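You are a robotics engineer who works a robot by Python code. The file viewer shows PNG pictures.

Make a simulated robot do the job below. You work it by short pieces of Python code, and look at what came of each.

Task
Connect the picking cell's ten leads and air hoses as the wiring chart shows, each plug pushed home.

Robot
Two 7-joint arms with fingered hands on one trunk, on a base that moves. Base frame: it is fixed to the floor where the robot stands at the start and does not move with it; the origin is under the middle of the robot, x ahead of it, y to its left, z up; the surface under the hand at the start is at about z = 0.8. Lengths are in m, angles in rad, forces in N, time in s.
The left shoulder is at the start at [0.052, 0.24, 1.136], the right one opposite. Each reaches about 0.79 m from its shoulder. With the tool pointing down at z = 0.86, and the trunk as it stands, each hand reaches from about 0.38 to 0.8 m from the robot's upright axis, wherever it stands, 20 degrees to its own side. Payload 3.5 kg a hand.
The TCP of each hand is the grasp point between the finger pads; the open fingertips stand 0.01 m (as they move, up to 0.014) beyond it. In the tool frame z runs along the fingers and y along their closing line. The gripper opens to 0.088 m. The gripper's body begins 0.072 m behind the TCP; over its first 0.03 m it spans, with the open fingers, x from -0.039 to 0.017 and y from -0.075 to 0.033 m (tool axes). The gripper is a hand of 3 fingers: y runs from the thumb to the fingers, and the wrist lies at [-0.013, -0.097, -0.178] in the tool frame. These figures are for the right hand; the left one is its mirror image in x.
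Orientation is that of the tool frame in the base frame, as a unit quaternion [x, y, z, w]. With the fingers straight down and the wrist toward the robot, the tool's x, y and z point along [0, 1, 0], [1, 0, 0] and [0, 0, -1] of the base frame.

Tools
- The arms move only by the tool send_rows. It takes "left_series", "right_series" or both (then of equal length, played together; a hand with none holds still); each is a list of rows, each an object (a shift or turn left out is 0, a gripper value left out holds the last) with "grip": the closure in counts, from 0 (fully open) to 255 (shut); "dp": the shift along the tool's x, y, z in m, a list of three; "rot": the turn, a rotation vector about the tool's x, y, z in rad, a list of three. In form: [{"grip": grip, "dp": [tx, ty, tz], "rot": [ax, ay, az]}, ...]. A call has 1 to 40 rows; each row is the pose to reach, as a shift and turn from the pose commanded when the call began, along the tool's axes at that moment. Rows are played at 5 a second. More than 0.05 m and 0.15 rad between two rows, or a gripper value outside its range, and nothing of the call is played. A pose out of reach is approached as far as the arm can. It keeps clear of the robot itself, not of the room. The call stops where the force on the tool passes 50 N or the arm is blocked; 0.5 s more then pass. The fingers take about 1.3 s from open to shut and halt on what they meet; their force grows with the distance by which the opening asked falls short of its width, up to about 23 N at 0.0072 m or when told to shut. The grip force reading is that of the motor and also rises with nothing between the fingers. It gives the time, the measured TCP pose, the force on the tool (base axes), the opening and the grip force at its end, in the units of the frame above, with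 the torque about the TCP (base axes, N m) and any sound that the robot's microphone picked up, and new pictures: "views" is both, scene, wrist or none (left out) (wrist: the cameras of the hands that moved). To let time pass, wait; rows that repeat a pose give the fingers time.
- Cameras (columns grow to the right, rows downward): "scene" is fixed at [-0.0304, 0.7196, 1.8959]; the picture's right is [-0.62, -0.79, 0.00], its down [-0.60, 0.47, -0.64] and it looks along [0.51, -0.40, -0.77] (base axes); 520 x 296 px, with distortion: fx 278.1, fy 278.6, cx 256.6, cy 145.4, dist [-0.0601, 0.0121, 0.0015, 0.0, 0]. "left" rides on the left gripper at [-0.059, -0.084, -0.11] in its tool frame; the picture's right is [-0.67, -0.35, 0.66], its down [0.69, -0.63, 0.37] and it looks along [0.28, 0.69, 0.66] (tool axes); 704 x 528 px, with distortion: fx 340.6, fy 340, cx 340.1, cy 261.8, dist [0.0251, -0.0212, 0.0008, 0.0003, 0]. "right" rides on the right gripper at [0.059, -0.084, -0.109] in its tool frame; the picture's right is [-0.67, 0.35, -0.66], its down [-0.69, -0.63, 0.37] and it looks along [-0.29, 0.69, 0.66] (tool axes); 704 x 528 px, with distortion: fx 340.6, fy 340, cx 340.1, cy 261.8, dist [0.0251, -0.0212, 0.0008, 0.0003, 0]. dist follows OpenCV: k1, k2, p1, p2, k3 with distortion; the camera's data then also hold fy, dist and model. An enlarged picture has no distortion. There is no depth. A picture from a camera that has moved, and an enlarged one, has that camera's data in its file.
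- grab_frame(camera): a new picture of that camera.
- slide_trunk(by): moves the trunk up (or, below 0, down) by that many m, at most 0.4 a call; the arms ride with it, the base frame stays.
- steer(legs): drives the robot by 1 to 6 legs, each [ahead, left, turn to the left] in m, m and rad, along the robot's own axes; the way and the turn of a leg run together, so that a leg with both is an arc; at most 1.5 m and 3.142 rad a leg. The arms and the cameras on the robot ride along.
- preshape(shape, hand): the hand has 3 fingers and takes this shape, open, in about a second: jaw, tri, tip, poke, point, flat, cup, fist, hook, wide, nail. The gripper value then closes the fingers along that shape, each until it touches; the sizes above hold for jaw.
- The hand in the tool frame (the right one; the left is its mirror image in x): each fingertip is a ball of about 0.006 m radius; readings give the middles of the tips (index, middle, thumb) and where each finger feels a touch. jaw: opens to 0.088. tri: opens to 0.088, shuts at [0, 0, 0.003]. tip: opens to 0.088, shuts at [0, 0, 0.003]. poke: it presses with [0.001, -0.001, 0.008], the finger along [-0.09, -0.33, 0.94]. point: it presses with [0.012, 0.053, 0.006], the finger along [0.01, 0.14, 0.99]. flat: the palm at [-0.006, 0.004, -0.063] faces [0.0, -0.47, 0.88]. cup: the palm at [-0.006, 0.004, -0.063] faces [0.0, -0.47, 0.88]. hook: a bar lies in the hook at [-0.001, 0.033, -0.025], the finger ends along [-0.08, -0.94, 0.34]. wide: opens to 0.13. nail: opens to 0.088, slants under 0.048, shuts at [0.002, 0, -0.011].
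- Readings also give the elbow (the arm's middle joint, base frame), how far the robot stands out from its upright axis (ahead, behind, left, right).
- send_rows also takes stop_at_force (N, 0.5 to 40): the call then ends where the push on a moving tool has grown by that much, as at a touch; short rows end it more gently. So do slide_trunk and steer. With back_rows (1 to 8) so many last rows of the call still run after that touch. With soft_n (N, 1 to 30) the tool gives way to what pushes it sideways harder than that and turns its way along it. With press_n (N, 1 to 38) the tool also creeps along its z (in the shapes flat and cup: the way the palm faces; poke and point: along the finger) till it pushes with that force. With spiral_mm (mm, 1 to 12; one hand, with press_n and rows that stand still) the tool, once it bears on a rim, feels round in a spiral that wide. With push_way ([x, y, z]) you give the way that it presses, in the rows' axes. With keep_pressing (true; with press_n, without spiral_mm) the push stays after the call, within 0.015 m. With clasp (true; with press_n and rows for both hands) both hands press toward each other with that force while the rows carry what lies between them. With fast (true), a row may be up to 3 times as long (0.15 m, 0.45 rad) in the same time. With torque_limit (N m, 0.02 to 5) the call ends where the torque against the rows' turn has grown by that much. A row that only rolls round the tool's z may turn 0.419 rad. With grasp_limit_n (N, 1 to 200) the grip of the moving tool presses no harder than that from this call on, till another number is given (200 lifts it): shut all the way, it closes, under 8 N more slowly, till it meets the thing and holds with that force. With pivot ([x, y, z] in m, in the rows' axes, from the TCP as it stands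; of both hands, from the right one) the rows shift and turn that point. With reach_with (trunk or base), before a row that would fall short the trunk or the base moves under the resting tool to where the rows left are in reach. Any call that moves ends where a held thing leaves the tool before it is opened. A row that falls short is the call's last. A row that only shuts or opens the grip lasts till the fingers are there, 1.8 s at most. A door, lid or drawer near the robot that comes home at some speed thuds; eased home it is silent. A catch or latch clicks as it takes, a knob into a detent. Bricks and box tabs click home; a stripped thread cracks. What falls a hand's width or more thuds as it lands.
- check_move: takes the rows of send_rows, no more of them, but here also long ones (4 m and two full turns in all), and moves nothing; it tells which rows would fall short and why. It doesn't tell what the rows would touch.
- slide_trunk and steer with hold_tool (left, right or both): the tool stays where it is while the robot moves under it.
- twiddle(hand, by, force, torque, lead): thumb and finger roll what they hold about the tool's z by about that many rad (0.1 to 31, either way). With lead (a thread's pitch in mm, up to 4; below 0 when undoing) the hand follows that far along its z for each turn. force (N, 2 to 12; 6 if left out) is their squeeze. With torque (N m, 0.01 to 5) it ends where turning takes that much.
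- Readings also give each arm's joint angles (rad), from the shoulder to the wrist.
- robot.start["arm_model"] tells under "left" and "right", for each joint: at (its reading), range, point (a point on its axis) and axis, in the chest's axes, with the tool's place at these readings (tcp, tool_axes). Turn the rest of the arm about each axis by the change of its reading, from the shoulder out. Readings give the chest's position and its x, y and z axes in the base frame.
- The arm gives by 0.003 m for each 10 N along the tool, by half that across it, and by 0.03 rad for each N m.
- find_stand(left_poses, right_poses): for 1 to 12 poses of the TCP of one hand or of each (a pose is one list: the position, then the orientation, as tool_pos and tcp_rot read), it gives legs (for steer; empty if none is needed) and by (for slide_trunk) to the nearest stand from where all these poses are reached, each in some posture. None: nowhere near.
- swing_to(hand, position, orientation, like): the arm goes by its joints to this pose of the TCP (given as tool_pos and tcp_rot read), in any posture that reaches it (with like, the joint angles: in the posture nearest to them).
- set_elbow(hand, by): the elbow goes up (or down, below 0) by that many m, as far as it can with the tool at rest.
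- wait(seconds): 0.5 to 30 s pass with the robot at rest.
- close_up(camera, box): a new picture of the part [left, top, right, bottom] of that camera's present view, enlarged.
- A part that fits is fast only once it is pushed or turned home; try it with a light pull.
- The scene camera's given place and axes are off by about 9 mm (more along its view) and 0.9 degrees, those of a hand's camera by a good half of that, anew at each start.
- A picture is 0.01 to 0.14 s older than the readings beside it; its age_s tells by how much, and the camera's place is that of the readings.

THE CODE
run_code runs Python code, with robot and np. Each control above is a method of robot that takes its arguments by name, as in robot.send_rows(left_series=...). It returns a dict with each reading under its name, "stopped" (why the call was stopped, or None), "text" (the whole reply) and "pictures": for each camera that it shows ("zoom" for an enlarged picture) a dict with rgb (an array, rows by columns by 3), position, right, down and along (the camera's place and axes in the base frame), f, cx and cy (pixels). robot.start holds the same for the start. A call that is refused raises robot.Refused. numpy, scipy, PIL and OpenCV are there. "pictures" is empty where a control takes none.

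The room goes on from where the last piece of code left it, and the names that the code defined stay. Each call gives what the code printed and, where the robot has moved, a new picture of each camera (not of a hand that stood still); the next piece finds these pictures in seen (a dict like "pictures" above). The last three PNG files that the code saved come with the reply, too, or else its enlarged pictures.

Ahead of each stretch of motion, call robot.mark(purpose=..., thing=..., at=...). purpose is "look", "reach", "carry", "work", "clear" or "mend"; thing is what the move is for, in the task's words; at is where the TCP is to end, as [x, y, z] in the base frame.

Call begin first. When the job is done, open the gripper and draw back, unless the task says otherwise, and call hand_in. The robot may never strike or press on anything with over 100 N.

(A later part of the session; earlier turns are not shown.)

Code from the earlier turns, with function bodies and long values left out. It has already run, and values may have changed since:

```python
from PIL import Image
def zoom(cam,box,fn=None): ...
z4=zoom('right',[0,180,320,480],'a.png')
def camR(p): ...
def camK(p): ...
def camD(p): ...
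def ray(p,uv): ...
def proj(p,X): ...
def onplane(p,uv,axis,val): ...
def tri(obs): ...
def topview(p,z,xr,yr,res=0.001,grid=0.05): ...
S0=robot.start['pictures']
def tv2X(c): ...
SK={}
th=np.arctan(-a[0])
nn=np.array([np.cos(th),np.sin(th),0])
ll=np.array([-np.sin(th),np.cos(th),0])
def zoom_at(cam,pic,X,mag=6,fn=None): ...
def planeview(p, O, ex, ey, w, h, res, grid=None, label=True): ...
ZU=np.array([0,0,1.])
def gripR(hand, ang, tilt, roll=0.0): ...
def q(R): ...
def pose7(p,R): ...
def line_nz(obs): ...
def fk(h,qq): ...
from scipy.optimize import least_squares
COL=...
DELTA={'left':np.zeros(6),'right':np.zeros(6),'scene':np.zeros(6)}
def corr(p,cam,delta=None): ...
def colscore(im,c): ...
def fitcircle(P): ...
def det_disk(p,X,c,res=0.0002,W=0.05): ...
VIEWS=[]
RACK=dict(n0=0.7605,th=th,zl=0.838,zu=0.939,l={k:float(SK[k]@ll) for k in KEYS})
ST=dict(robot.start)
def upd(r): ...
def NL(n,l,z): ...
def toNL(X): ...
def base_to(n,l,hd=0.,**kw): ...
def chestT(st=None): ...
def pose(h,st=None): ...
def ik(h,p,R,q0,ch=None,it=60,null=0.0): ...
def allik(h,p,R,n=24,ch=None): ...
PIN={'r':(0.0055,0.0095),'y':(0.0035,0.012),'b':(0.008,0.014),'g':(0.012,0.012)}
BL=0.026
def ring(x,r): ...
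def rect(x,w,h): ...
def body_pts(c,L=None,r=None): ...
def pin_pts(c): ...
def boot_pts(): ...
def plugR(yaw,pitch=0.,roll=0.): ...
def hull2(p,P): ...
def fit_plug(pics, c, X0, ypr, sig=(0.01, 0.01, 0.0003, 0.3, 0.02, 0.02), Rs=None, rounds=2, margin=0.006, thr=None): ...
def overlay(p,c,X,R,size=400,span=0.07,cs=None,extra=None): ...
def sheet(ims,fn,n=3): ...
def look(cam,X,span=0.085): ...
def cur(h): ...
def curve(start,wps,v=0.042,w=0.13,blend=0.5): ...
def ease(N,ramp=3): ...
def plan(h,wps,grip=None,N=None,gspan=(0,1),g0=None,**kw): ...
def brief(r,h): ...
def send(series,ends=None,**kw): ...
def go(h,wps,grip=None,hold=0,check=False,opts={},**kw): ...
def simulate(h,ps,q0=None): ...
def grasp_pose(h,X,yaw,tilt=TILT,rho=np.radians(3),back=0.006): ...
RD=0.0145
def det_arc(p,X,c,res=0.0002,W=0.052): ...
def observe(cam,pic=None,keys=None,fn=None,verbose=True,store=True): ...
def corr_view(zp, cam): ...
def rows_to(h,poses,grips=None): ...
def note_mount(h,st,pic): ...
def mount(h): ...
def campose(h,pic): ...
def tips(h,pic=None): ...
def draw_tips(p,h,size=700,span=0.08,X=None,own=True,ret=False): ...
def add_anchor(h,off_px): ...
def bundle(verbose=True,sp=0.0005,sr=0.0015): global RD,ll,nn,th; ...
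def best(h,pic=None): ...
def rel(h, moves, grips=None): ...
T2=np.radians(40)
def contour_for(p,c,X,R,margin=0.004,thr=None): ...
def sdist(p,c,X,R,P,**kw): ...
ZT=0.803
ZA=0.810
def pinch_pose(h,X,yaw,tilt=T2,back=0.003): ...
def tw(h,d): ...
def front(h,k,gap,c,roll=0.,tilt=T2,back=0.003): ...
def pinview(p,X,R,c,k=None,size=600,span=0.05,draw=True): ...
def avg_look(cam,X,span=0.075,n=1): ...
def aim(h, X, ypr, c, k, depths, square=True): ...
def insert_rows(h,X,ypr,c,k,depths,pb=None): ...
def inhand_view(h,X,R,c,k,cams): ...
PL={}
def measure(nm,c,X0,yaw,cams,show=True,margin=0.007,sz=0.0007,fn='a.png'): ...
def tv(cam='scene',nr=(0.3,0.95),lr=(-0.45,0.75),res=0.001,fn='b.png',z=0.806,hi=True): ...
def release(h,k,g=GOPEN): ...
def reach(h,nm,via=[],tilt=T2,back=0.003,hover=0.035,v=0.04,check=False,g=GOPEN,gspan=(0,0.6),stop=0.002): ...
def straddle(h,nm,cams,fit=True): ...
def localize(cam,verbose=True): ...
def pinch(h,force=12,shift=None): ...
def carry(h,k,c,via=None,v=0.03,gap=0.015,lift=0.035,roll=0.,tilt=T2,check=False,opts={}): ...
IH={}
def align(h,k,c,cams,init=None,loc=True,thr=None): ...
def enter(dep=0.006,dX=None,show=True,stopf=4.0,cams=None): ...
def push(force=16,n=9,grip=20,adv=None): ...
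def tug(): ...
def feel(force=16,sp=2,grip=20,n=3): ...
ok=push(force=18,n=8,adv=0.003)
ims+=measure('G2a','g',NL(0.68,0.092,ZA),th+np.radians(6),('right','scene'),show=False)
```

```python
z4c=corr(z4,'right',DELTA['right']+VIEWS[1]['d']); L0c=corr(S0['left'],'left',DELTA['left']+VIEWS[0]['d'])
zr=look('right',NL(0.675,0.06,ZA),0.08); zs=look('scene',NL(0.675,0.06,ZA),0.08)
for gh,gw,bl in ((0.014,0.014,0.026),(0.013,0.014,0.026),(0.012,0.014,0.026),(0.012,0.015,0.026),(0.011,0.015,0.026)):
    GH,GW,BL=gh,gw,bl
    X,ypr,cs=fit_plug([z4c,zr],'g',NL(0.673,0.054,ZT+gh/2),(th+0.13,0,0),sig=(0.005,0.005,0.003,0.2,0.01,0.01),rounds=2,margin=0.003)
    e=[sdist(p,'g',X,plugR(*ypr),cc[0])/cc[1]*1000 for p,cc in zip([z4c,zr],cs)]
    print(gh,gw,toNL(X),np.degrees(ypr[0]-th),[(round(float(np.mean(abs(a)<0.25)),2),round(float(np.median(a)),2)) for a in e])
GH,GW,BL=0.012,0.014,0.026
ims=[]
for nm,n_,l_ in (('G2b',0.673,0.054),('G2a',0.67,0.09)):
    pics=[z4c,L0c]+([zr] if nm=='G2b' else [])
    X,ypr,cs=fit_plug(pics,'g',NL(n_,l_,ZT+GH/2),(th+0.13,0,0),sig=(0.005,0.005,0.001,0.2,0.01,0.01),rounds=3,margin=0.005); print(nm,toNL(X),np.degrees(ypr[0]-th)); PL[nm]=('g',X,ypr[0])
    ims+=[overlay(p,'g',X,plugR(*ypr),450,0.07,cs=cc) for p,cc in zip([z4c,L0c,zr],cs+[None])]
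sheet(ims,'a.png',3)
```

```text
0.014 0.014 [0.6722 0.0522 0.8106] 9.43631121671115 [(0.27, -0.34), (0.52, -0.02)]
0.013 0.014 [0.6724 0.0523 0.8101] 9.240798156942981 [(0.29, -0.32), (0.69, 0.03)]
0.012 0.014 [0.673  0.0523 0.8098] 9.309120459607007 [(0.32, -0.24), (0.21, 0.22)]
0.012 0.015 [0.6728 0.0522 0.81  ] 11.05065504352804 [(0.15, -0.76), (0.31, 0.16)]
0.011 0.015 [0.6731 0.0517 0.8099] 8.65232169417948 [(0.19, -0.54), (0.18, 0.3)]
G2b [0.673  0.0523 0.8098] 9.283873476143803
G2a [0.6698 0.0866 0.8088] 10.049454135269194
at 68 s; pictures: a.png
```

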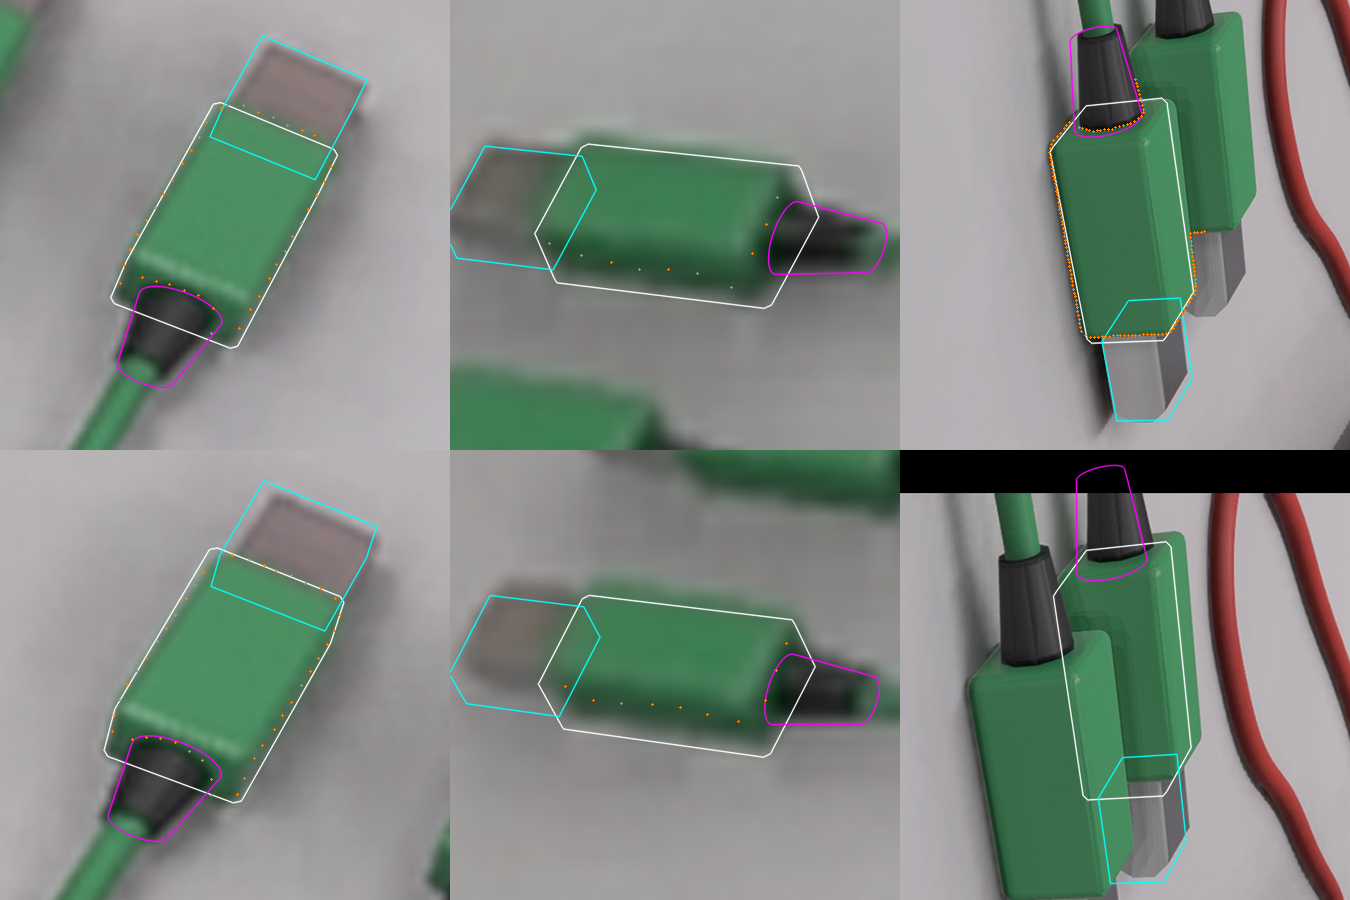

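```python
GH,GW,BL=0.0132,0.0134,0.026; PIN['g']=(0.0115,0.0115)
def pin_pts(c):
    d,l=PIN[c]
    if c=='g': return np.vstack([rect(BL/2,d,0.0075),rect(BL/2+l-0.001,d,0.0075),rect(BL/2+l,d-0.002,0.0055)])
    return np.vstack([ring(BL/2,d/2),ring(BL/2+l-d*0.3,d/2),ring(BL/2+l-d*0.08,d/3),ring(BL/2+l,d/10)])
PL['G2a']=('g',NL(0.669,0.087,ZA),th+np.radians(9.3))
def straddle(h,nm,cams,fit=True,thr=None):
    c,X,yaw=PL[nm]; pics=[look(cm,X,0.08) for cm in cams]; pics=[p for p in pics if p is not None]; cs=[None]*len(pics); X=X.copy(); X[2]=ZA
    if fit:
        X,ypr,cs=fit_plug(pics,c,X,(yaw,0,0),sig=(0.002,0.002,0.0008,0.04,0.005,0.005),rounds=2,margin=0.003,thr=thr); yaw=ypr[0]; print('refit',toNL(X),round(np.degrees(yaw-th),1))
    Rp=plugR(yaw); p,R=best(h,pics[0]); t=(p+np.array(ST[h+'_fingertips'])@R.T-X)@Rp; print('tips vs plug',np.round(t*1000,1)[[0,2]].tolist(),'hand yaw',round(np.degrees(np.arctan2(R[1,2],R[0,2])-th),1))
    sheet([overlay(p,c,X,Rp,450,0.07,cs=cc) for p,cc in zip(pics,cs)],'a.png')
    m=t[[0,2]].mean(0); return Rp@np.array([-0.001-m[0],-m[1],0])
release('right','VISION UNIT: GRIP')
reach('right','G2a',v=0.03,stop=0.003); sh=straddle('right','G2a',('right',)); print(sh)
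```

```text
right t 70.8 stop None NL [ 0.7232 -0.0767  0.862 ] F [-0.3  1.  -0.4] w 0.0236 gf 0.1 elbow [ 0.49 -0.42  0.92] q [ 1.5   0.78 -0.79  1.75  1.43 -1.26 -0.21]
   > right joints allow a turn about the tool's z of: [2.443, -4.014]
right t 72.9 stop None NL [0.6661 0.0853 0.813 ] F [ 0.2  0.  -0.6] w 0.0236 gf 0.1 elbow [ 0.5  -0.3   0.89] q [ 1.56  0.38 -0.96  1.6   1.18 -1.17 -0.18]
   > right joints allow a turn about the tool's z of: [1.571, -1.745]
   err [ 0.  -1.2 -1.5] [ 0.2 -0.3  3. ]
refit [0.6663 0.0854 0.8097] 8.4
tips vs plug [[1.1, 17.7, 0.7], [1.1, -17.8, 2.8]] hand yaw 9.5
[-0.0019 -0.0008  0.    ]
at 73 s; pictures: scene, right, a.png
```

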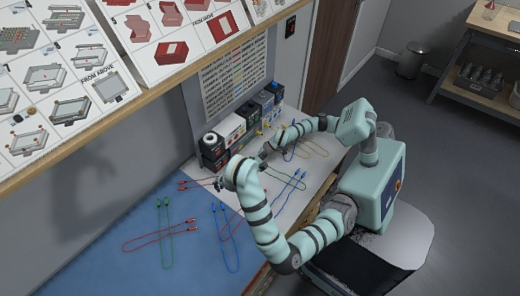

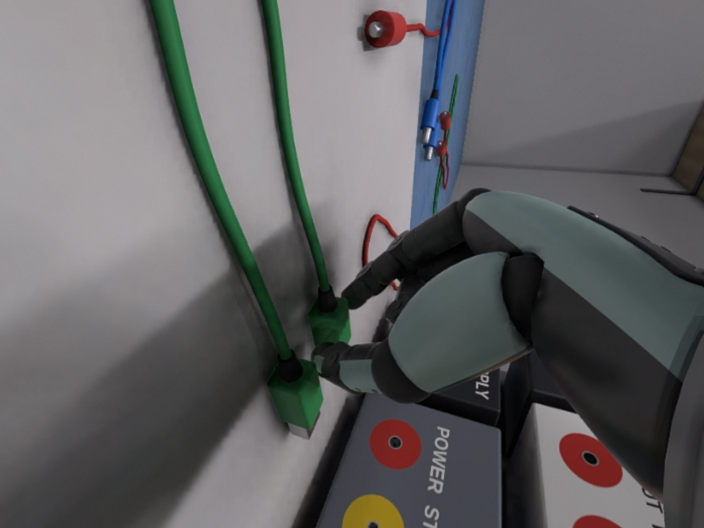

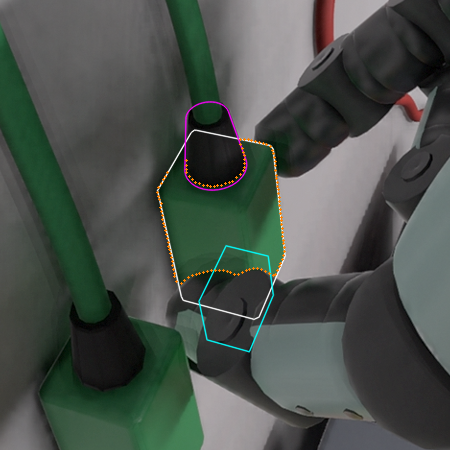

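```python
pinch('right',shift=sh*1.2)
p0,R0_=best('right')
carry('right','V_DEP','g',v=0.025,lift=0.04)
r=upd(robot.set_elbow(hand='right',by=0.06)); brief(r,'right')
align('right','V_DEP','g',('right','scene'))
```

```text
right t 75.6 stop None NL [0.663  0.0853 0.8094] F [-0.2  0.3  1.9] w 0.0137 gf 11.9 elbow [ 0.5  -0.3   0.89] q [ 1.54  0.38 -0.96  1.61  1.16 -1.17 -0.18]
   > left_mean force: [0.02, -0.01, -0.15]
   > right_mean force: [-0.05, -0.01, 1.17]
   > right_touch: [[0.0014, 0.0073, 0.0028], -, [0.0003, -0.0073, 0.0019]]
   > right joints allow a turn about the tool's z of: [1.571, -1.745]
tips [[0.0003, 0.0106, 0.0029], [-0.0078, -0.0022, -0.0491], [0.0, -0.0109, 0.0023]]
right t 77.6 stop None NL [ 0.7139 -0.0351  0.8409] F [ 0.1 -0.7 -0.2] w 0.0129 gf 12.0 elbow [ 0.5  -0.38  0.91] q [ 1.5   0.68 -0.86  1.74  1.28 -1.22 -0.17]
   > right_touch: [[0.001, 0.007, 0.0031], -, [0.0, -0.0073, 0.0024]]
   > right joints allow a turn about the tool's z of: [2.094, -4.014]
   err [0.2 1.7 0.3] [ 0.2 -0.8 -0.9]
right t 78.7 stop None NL [ 0.7137 -0.0348  0.8407] F [-0.1  0.1 -0.5] w 0.0129 gf 12.3 elbow [ 0.5  -0.4   0.97] q [ 1.68  0.79 -1.13  1.74  1.29 -0.99 -0.08]
   > right_touch: [[0.0005, 0.0078, 0.0029], -, [-0.0002, -0.0057, 0.002]]
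localize right ['RL_IN', 'PS_MAIN', 'PS_AUX', 'V_POW', 'V_COL', 'V_DEP', 'V_GRIP', 'C_DEP'] [ 0.5  2.2 -0.8 -2.2  0.2 -2.2] cost 12.1
in hand: centre-TCP [4.  0.1 3.1] ypr [ 9.1 15.8  0.4] tip-socket [-14.9   5.6   9.5]
at 79 s; pictures: scene, right, a.png
```

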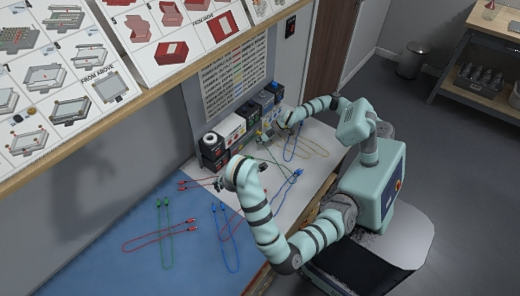

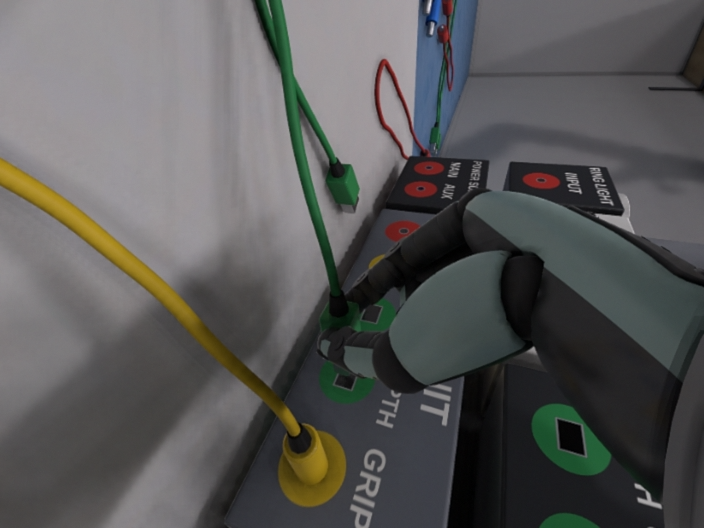

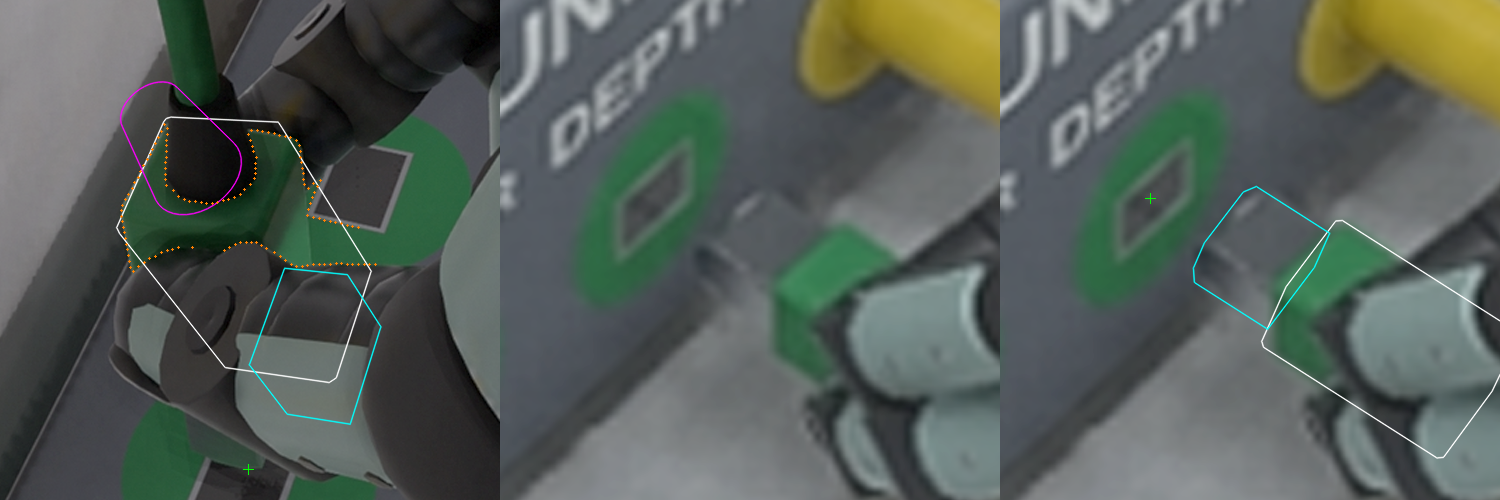

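```python
BOOT={'g':(0.0043,0.0028),'y':(0.0043,0.0028),'r':(0.0043,0.0028),'b':(0.0043,0.0032)}
def boot_pts(c='y'): return np.vstack([ring(-BL/2,BOOT[c][0]),ring(-BL/2-0.010,BOOT[c][1])])
def disc_free(p,c,P,X):
    K=camK(p); d=np.c_[(P[:,0]-K[0,2])/K[0,0],(P[:,1]-K[1,2])/K[1,1],np.ones(len(P))]@camR(p); o=np.array(p['position'])
    s=(RACK['n0']-o@nn)/(d@nn); Q=o+d*s[:,None]; ok=np.ones(len(P),bool)
    for k in SK:
        if COL[k]==c: ok&=~((np.linalg.norm(Q-SK[k],axis=1)<RD+0.0022)&(s>0))
    return ok
def fit_plug(pics,c,X0,ypr,sig=(0.01,0.01,0.0003,0.3,0.02,0.02),Rs=None,rounds=2,margin=0.006,thr=None,x0=None,boot=True):
    Rs=np.eye(3) if Rs is None else Rs; x=np.zeros(6) if x0 is None else np.array(x0,float); sig=np.array(sig)
    def get(x): return X0+Rs@x[:3],plugR(*(np.array(ypr)+x[3:]))
    for rd in range(rounds):
        X,R=get(x); cs=[]
        for p in pics:
            cc=contour_for(p,c,X,R,margin if rd==0 else 0.0025,thr)
            if cc is not None:
                P=cc[0][disc_free(p,c,cc[0],X)]; cc=(P,cc[1]) if len(P)>5 else None
            cs.append(cc)
        for sc in ((2.0,0.8) if rd==0 else (0.5,0.25)):
            def res(x):
                X,R=get(x); o=[x/sig]
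                for p,cc in zip(pics,cs):
                    if cc is None: continue
                    d=sdist(p,c,X,R,cc[0])/cc[1]*1000; s=sc+0.5*1000/cc[1]
                    e=np.where(d>0,np.sqrt(2*np.log1p((d/(2*s))**2/2))*2,-np.sqrt((d/s)**2/(1+(d/s)**2)))
                    if boot and (p['position']-X)@R[:,0]<-0.02:
                        V,E=hull2(p,X+boot_pts(c)@R.T); db=(cc[0]@E[:,:2].T+E[:,2]).max(1)/cc[1]*1000
                        eb=np.sign(db)*np.sqrt((db/s)**2/(1+(db/s)**2)); e=np.where((abs(eb)<abs(e))&(d<0),eb,e)
                    o.append(e*np.sqrt(40/max(len(d),60)))
                return np.concatenate(o)
            r=least_squares(res,x,x_scale=[1e-3]*3+[.03]*3,max_nfev=40); x=r.x
    X,R=get(x); fit_plug.cost=r.cost; return X,np.array(ypr)+x[3:],cs
def align(h,k,c,cams,init=None,loc=True,thr=None,sig=None,x0=None,ref=None):
    if loc:
        for cm in cams:
            if cm!='scene': localize(cm)
    p,R=best(h); X0=p+nn*0.003; y0=(th,0,0)
    if init is not None: X0,y0=init
    pics=[]
    for cm in cams:
        q_=avg_look(cm,X0+nn*(0.003 if cm==h else 0.012),0.075,4 if cm=='scene' else 1); pics.append(corr_view(q_,cm))
    sig=sig or (0.003,0.002,0.002,0.035,0.05,0.04 if c=='g' else 0.01)
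    X,ypr,cs=fit_plug(pics,c,X0,y0,sig=sig,Rs=plugR(th),rounds=3,margin=0.0035,thr=thr,x0=x0)
    IH.update(h=h,k=k,c=c,X=X,ypr=ypr,pics=pics,pb=p,cs=cs); show_ih()
def show_ih():
    h,k,c,X,ypr,pics,p,cs=[IH[a] for a in('h','k','c','X','ypr','pics','pb','cs')]; Rp=plugR(*ypr); T=X+Rp@np.array([BL/2+PIN[c][1],0,0])
    print('in hand: centre-TCP',np.round(toNL(X-p)*1000,1),'ypr',np.round(np.degrees(ypr-np.array([th,0,0])),1),'tip-socket',np.round(toNL(T-SK[k])*1000,1))
    ims=[overlay(pics[0],c,X,Rp,500,0.05,cs=cs[0],extra=[SK[k]])]
    for q_ in pics[1:]: ims+=[pinview(q_,X,Rp,c,k,500,0.06,False)[0],pinview(q_,X,Rp,c,k,500,0.06)[0]]
    sheet(ims,'a.png',3)
x=bundle()
align('right','V_DEP','g',('right','scene'),loc=False)
```

```text
left [-0.67  3.07  6.31  4.28 -1.6   4.99] sd [0.8 0.7 1.1 1.5 1.2 1.4]
right [-2.39 -0.25 -2.49  1.1  -4.85 -0.2 ] sd [0.7 0.4 0.7 1.4 0.7 1. ]
scene [-4.25  0.18  3.51  8.05  1.62 -9.58] sd [1.9 1.6 1.7 1.1 1.4 1.4]
rack [0.7563 0.2472 0.8399 0.9399] 14.16 l(V_GRIP) -0.0811 RD 0.01459 sd [0.41 1.57 0.88 0.87 1.14] cost 53.0
rms max 0.08 anchors [[-0.7, 0.1, -0.0], [-2.3, -0.1, -0.2]]
view shifts rms [0.26 0.65 0.69 1.02 0.85 0.78]
in hand: centre-TCP [ 5.1 -0.9 -0.1] ypr [-2. -0. -0.] tip-socket [-12.8  -0.4   0.3]
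at 79 s; pictures: a.png
```

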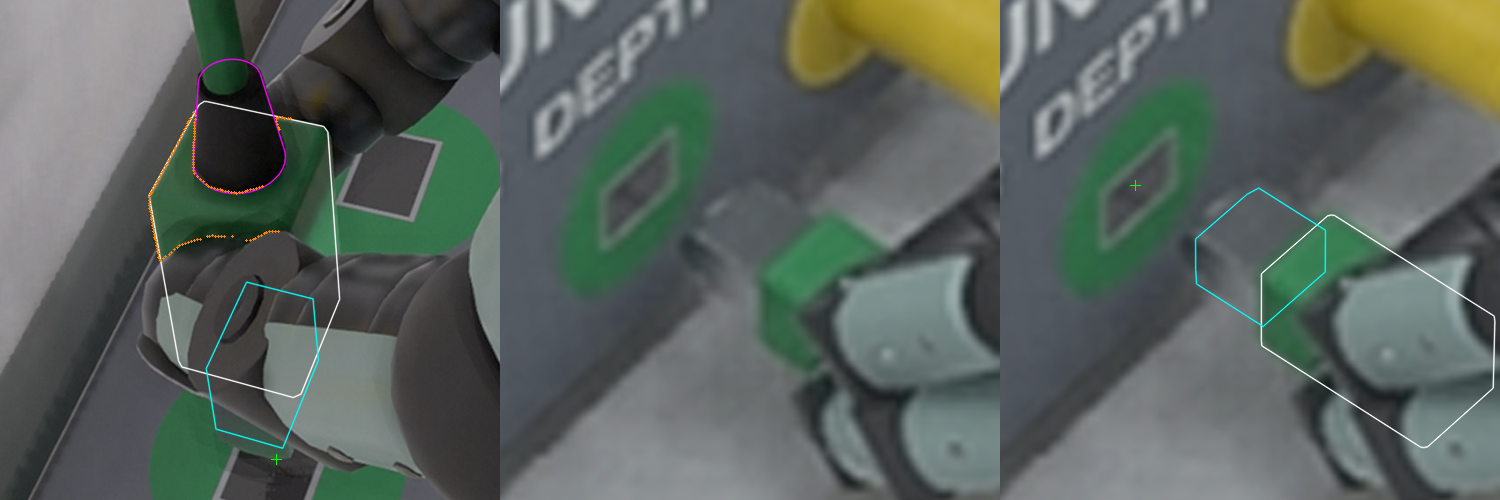

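```python
PIN['g']=(0.0115,0.013)
enter(dep=0.007)
```

```text
right t 81.4 stop stopped in row 10 (right hand): the force on the tool changed by as much as was asked; the commanded pose now lies on the row's line, as far along as the tool got NL [ 0.7301 -0.0384  0.8402] F [ 2.  -0.5 -0.1] w 0.0122 gf 11.7 elbow [ 0.5  -0.4   0.97] q [ 1.69  0.78 -1.13  1.66  1.37 -0.94 -0.23]
   > right_touch: [[0.0004, 0.0069, 0.0031], -, [-0.0016, -0.007, 0.0025]]
   > right joints allow a turn about the tool's z of: [2.443, -4.014]
   > stopped in row 10 (right hand): the force on the tool changed by as much as was asked; the commanded pose now lies on the row's line, as far along as the tool got
tip now [ 4.7 -1.8  0.1] tips [0.0001, 0.0106, 0.0034] [-0.0014, -0.0113, 0.001]
at 81 s; pictures: scene, right, a.png
```

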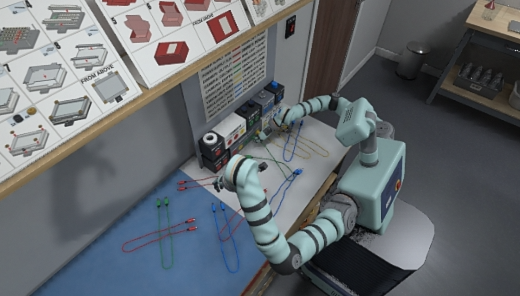

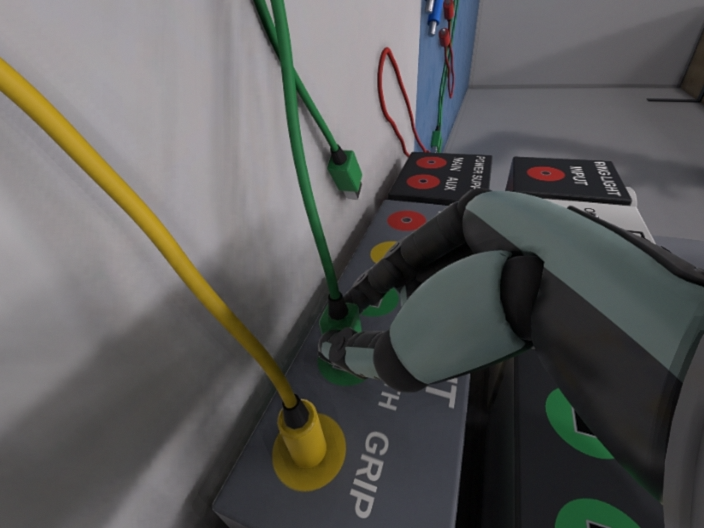

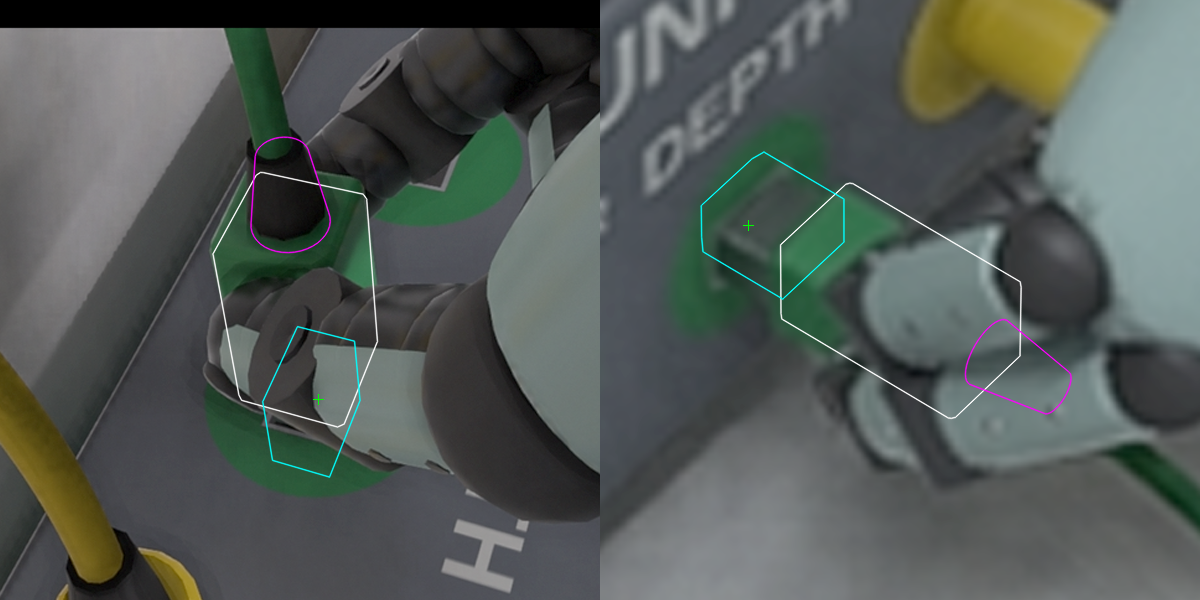

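```python
ok=push(force=18,n=9); print(ok)
inhand_view('right',SK['V_DEP']-nn*BL/2,plugR(th),'g','V_DEP',('right','scene'))
```

```text
right t 83.6 stop None NL [ 0.7414 -0.0366  0.8411] F [-17.8  -0.6  -0.2] w 0.0122 gf 19.8 elbow [ 0.5  -0.39  0.97] q [ 1.7   0.76 -1.12  1.58  1.43 -0.92 -0.32]
   > left_mean force: [-0.16, -0.21, -0.26]
   > right_mean force: [-14.77, -4.61, 0.41]
   > right_touch: [[0.0015, 0.0081, 0.0029], -, [0.0029, -0.0057, 0.0029]]
   > right joints allow a turn about the tool's z of: [2.443, -3.84]
   > heard: snap
TCP to face 13.5 tips [0.0023, 0.0105, 0.0035] [0.0026, -0.0087, 0.0009]
True
at 84 s; pictures: scene, right, a.png
```

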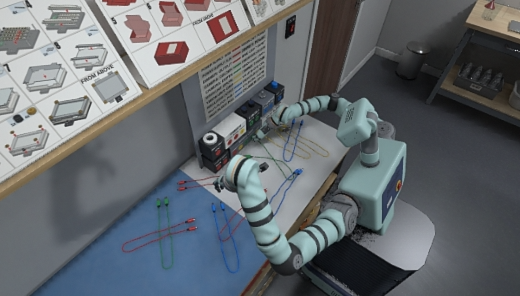

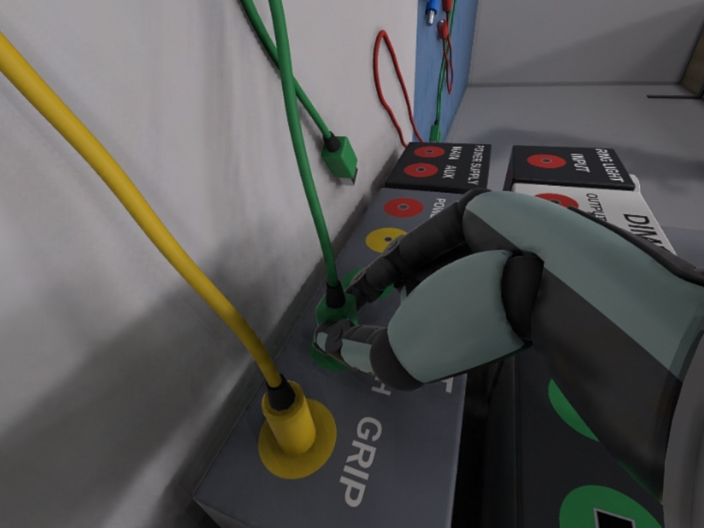

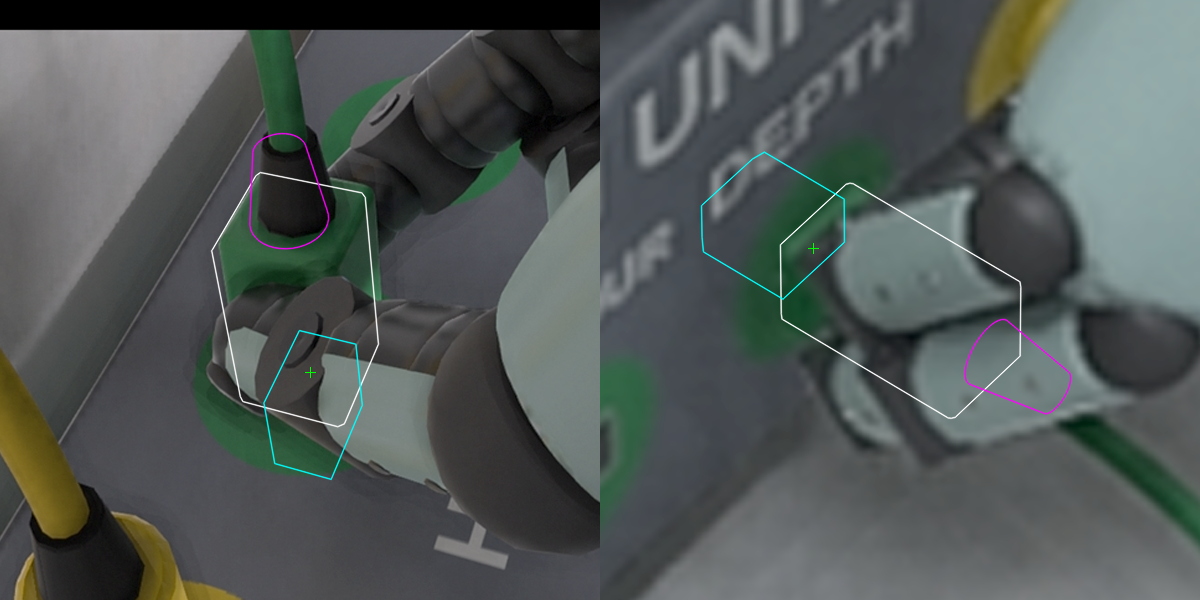

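```python
tug(); release('right','VISION UNIT: DEPTH'); tv(lr=(-0.45,0.8))
```

```text
right t 85.0 stop None NL [ 0.7378 -0.0388  0.8402] F [ 2.9 -1.5 -0.8] w 0.0117 gf 20.1 elbow [ 0.5  -0.4   0.97] q [ 1.69  0.77 -1.12  1.63  1.39 -0.93 -0.26]
   > left_mean force: [-0.11, 0.05, 0.11]
   > right_mean force: [-0.04, -0.81, 0.52]
   > right_touch: [[0.0015, 0.0084, 0.0029], -, [-0.0015, -0.007, 0.0019]]
   > right joints allow a turn about the tool's z of: [2.443, -4.014]
TCP to face 18.2
right t 88.0 stop None NL [ 0.7194 -0.0373  0.8599] F [ 0.2  0.7 -0.1] w 0.0223 gf 0.0 elbow [ 0.5  -0.4   0.98] q [ 1.72  0.81 -1.12  1.71  1.4  -0.98 -0.18]
   > right joints allow a turn about the tool's z of: [2.443, -4.014]
at 88 s; pictures: scene, right, b.png
```

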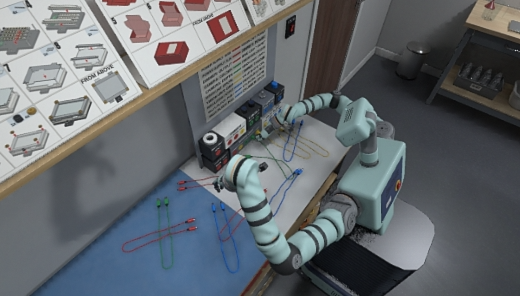

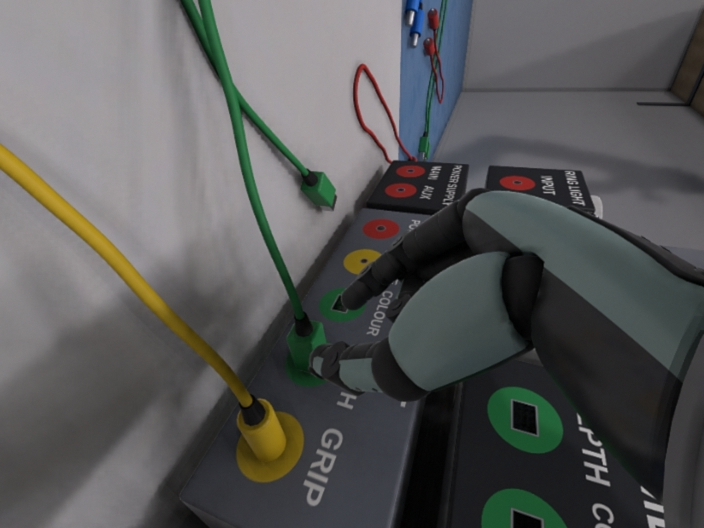

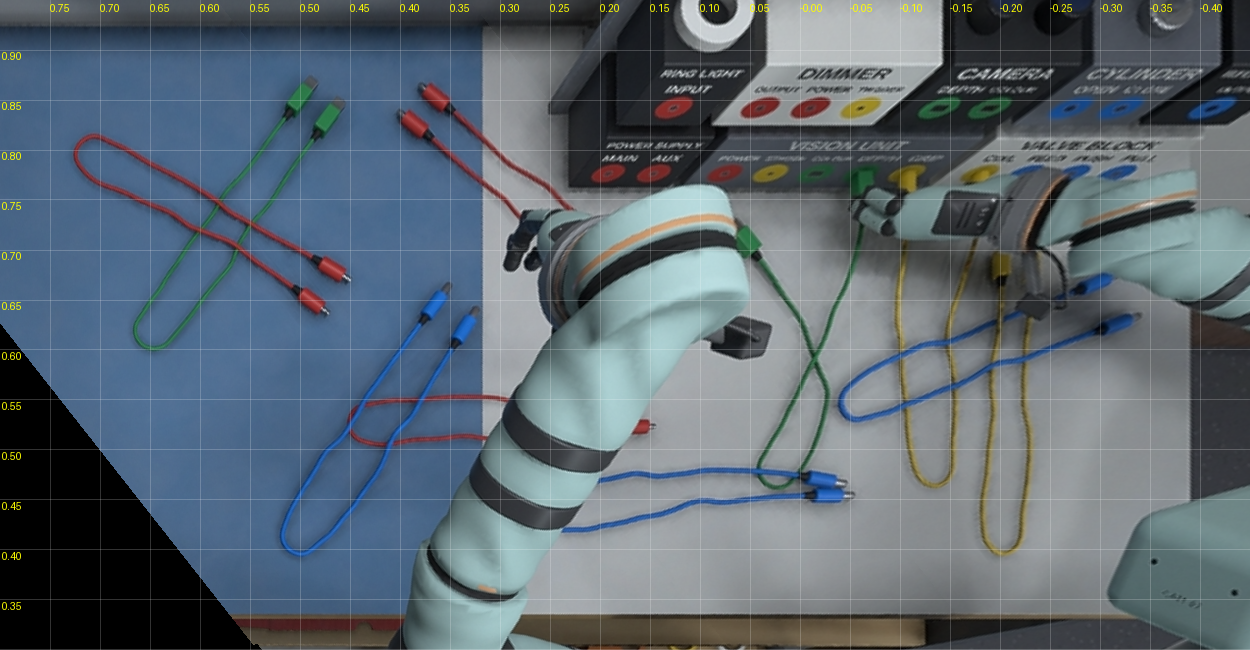

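```python
localize('right'); measure('G2b','g',NL(0.708,0.052,ZA),th+np.radians(40),('right','scene'))
reach('right','G2b',v=0.025,stop=0.003,check=True)
```

```text
localize right ['RL_IN', 'PS_MAIN', 'PS_AUX', 'V_POW', 'V_STR', 'V_COL', 'V_DEP', 'V_GRIP', 'C_DEP'] [ 0.4  1.9 -1.1  0.3  1.4  0.6] cost 7.7
G2b NL [0.7057 0.0565 0.8089] yaw rel 38.9
9 every row is in reach
right fingertips at the last pose, as now bent (base frame): [[0.657, 0.236, 0.813], [0.659, 0.206, 0.851], [0.685, 0.215, 0.813]]
(array([ 1.6564,  0.4782, -1.0106,  1.2334,  2.0728, -1.0757, -1.3023]), np.float64(3.188357283702793e-05), array([ 0.5155, -0.318 ,  0.9292]))
at 88 s; pictures: scene, a.png
```

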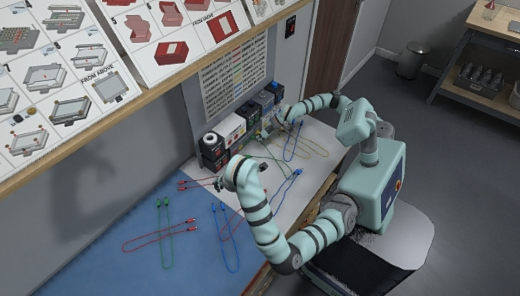

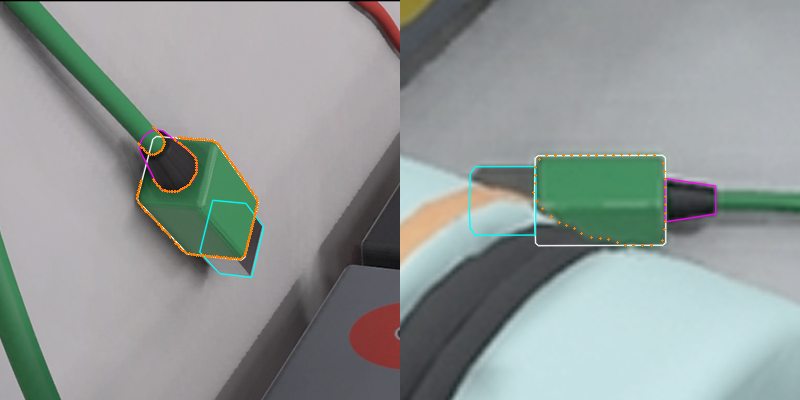

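```python
c,X,yaw=PL['G2b']; PL['G2b']=(c,X,th+np.radians(36))
reach('right','G2b',via=[(NL(0.707,-0.005,0.868),gripR('right',th+np.radians(12),T2))],v=0.025,stop=0.003); PL['G2b']=(c,X,yaw)
sh=straddle('right','G2b',('right',)); print(sh)
zs=look('scene',pose('right')[0]+ZU*0.06-ll*0.06,0.2); Image.fromarray(zs['rgb']).resize((1040,592),Image.BICUBIC).save('c.png')
```

```text
right t 90.0 stop None NL [0.7053 0.053  0.8168] F [0.3 0.  0.1] w 0.0223 gf 0.0 elbow [ 0.51 -0.33  0.93] q [ 1.64  0.5  -1.    1.3   1.98 -1.04 -1.2 ]
   > right joints allow a turn about the tool's z of: [2.094, -4.014]
   err [ 2.1 -1.7  2.3] [-1.1 -2.6 -1.5]
refit [0.7035 0.0539 0.8084] 38.7
tips vs plug [[1.2, 16.9, 4.7], [0.3, -18.8, 4.5]] hand yaw 35.7
[-0.0018 -0.0008  0.    ]
at 90 s; pictures: scene, right, a.png, c.png
```

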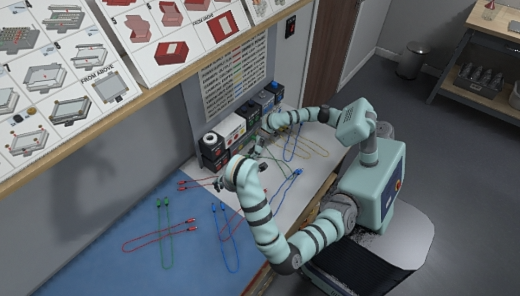

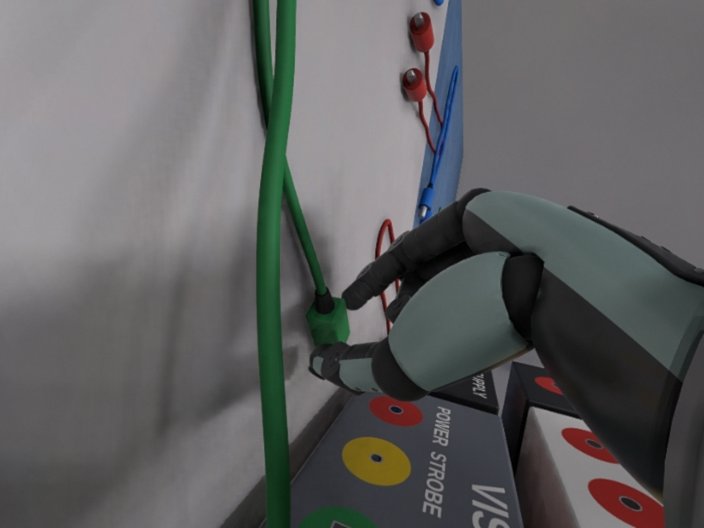

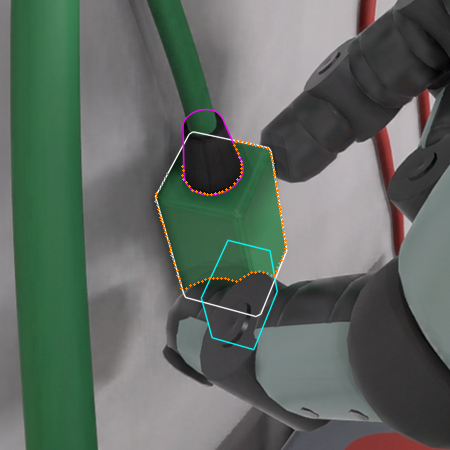

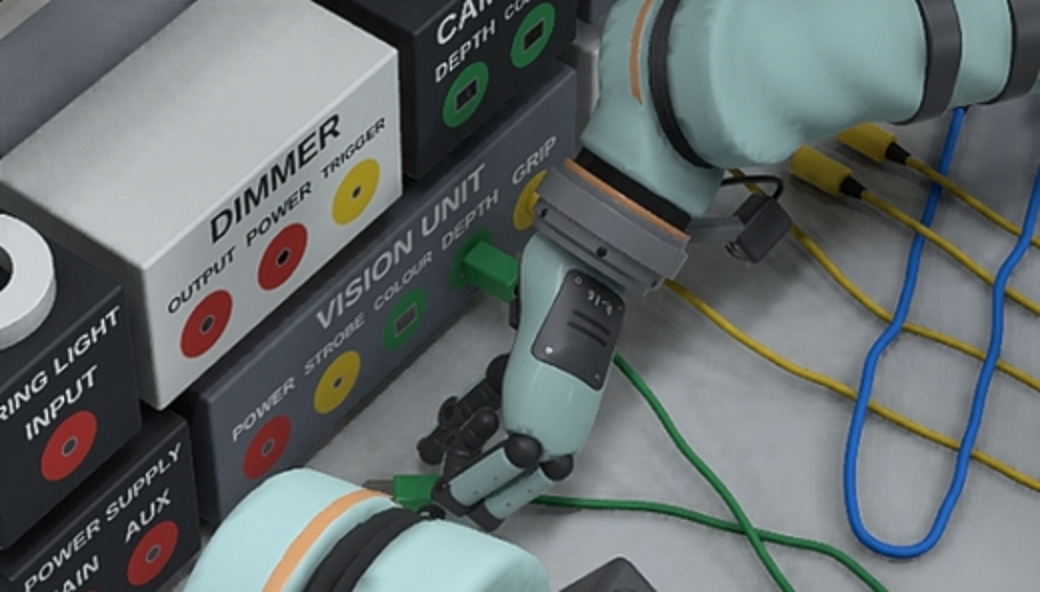

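```python
def pinch(h,force=12,shift=None):
    d=np.zeros(3) if shift is None else np.array(shift); d=d+ZU*min(0,ZT+0.0095-best(h)[0][2])
    r=send({h:rel(h,[d*0.7]+[d]*6,[None,None,None,205,225,255,255])},press_n=2.5,push_way=tw(h,-ZU),grasp_limit_n=force)
    print('tips',ST[h+'_fingertips']); return r
pinch('right',shift=sh*1.2)
carry('right','C_DEP','g',v=0.025,lift=0.05)
align('right','C_DEP','g',('right','scene'))
```

```text
right t 92.5 stop None NL [0.701  0.0535 0.8086] F [-0.6 -1.3  2.7] w 0.0152 gf 12.5 elbow [ 0.51 -0.33  0.92] q [ 1.63  0.5  -1.01  1.31  1.97 -1.03 -1.2 ]
   > left_mean force: [-0.03, 0.07, -0.24]
   > right_mean force: [0.03, -0.37, 1.69]
   > right_touch: [[0.0005, 0.009, 0.0036], -, [0.0003, -0.0049, 0.0007]]
   > right joints allow a turn about the tool's z of: [2.094, -4.014]
tips [[0.0002, 0.011, 0.0026], [-0.0068, -0.0017, -0.0497], [0.0003, -0.0099, 0.0023]]
right t 95.0 stop None NL [ 0.7121 -0.0351  0.9385] F [ 0.4  0.3 -0.4] w 0.0117 gf 4.9 elbow [ 0.5  -0.4   1.04] q [ 1.92  0.85 -1.14  1.71  1.57 -1.07 -0.1 ]
   > right_touch: [[0.0011, 0.0078, 0.0038], -, [-0.0003, -0.0063, 0.0019]]
   > right joints allow a turn about the tool's z of: [2.793, -4.014]
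   err [-0.2 -0.  -1.4] [-1.4  3.2  3.9]
localize right ['RL_IN', 'PS_MAIN', 'PS_AUX', 'D_OUT', 'V_POW', 'V_STR', 'V_COL', 'V_DEP', 'V_GRIP', 'C_DEP', 'C_COL'] [ 0.3  0.7 -0.4  2.  -1.7  0.6] cost 5.7
in hand: centre-TCP [ 5.6  0.6 -0.1] ypr [1.6 7.3 0.7] tip-socket [-12.8   0.9   2. ]
at 95 s; pictures: scene, right, a.png
```

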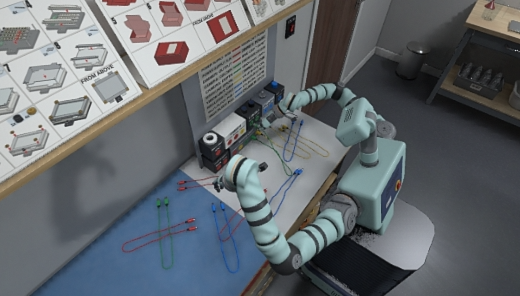

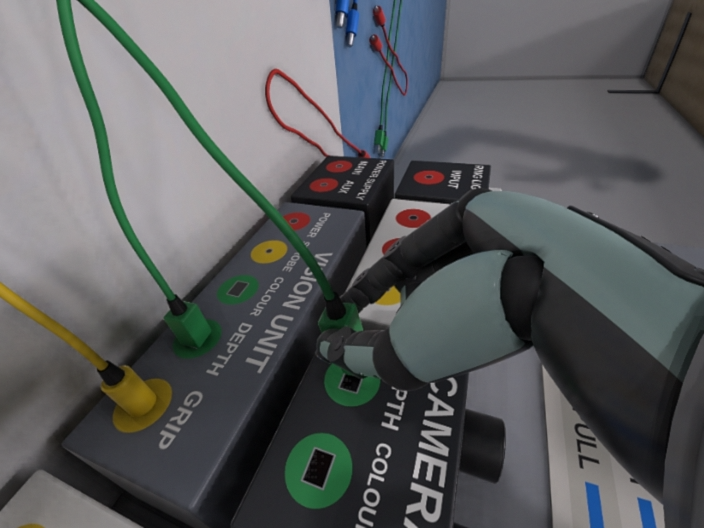

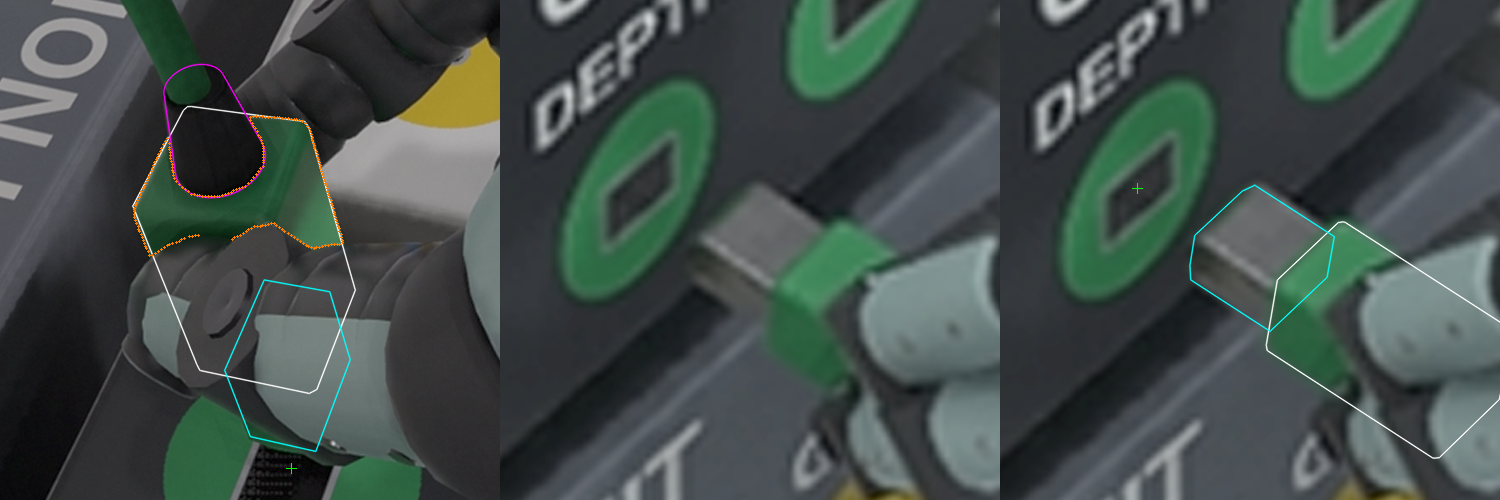

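```python
enter(dep=0.007)
```

```text
right t 98.0 stop stopped in row 10 (right hand): the force on the tool changed by as much as was asked; the commanded pose now lies on the row's line, as far along as the tool got NL [ 0.7303 -0.0356  0.9426] F [-1.1 -0.3 -0.3] w 0.0116 gf 11.8 elbow [ 0.51 -0.38  1.04] q [ 1.95  0.79 -1.13  1.53  1.76 -1.14 -0.19]
   > right_touch: [[0.0021, 0.0078, 0.0033], -, [0.0009, -0.0059, 0.0023]]
   > right joints allow a turn about the tool's z of: [2.269, -1.571]
   > stopped in row 10 (right hand): the force on the tool changed by as much as was asked; the commanded pose now lies on the row's line, as far along as the tool got
tip now [ 5.4 -1.3  0.2] tips [0.0019, 0.0109, 0.003] [0.0006, -0.0098, 0.002]
at 98 s; pictures: scene, right, a.png
```

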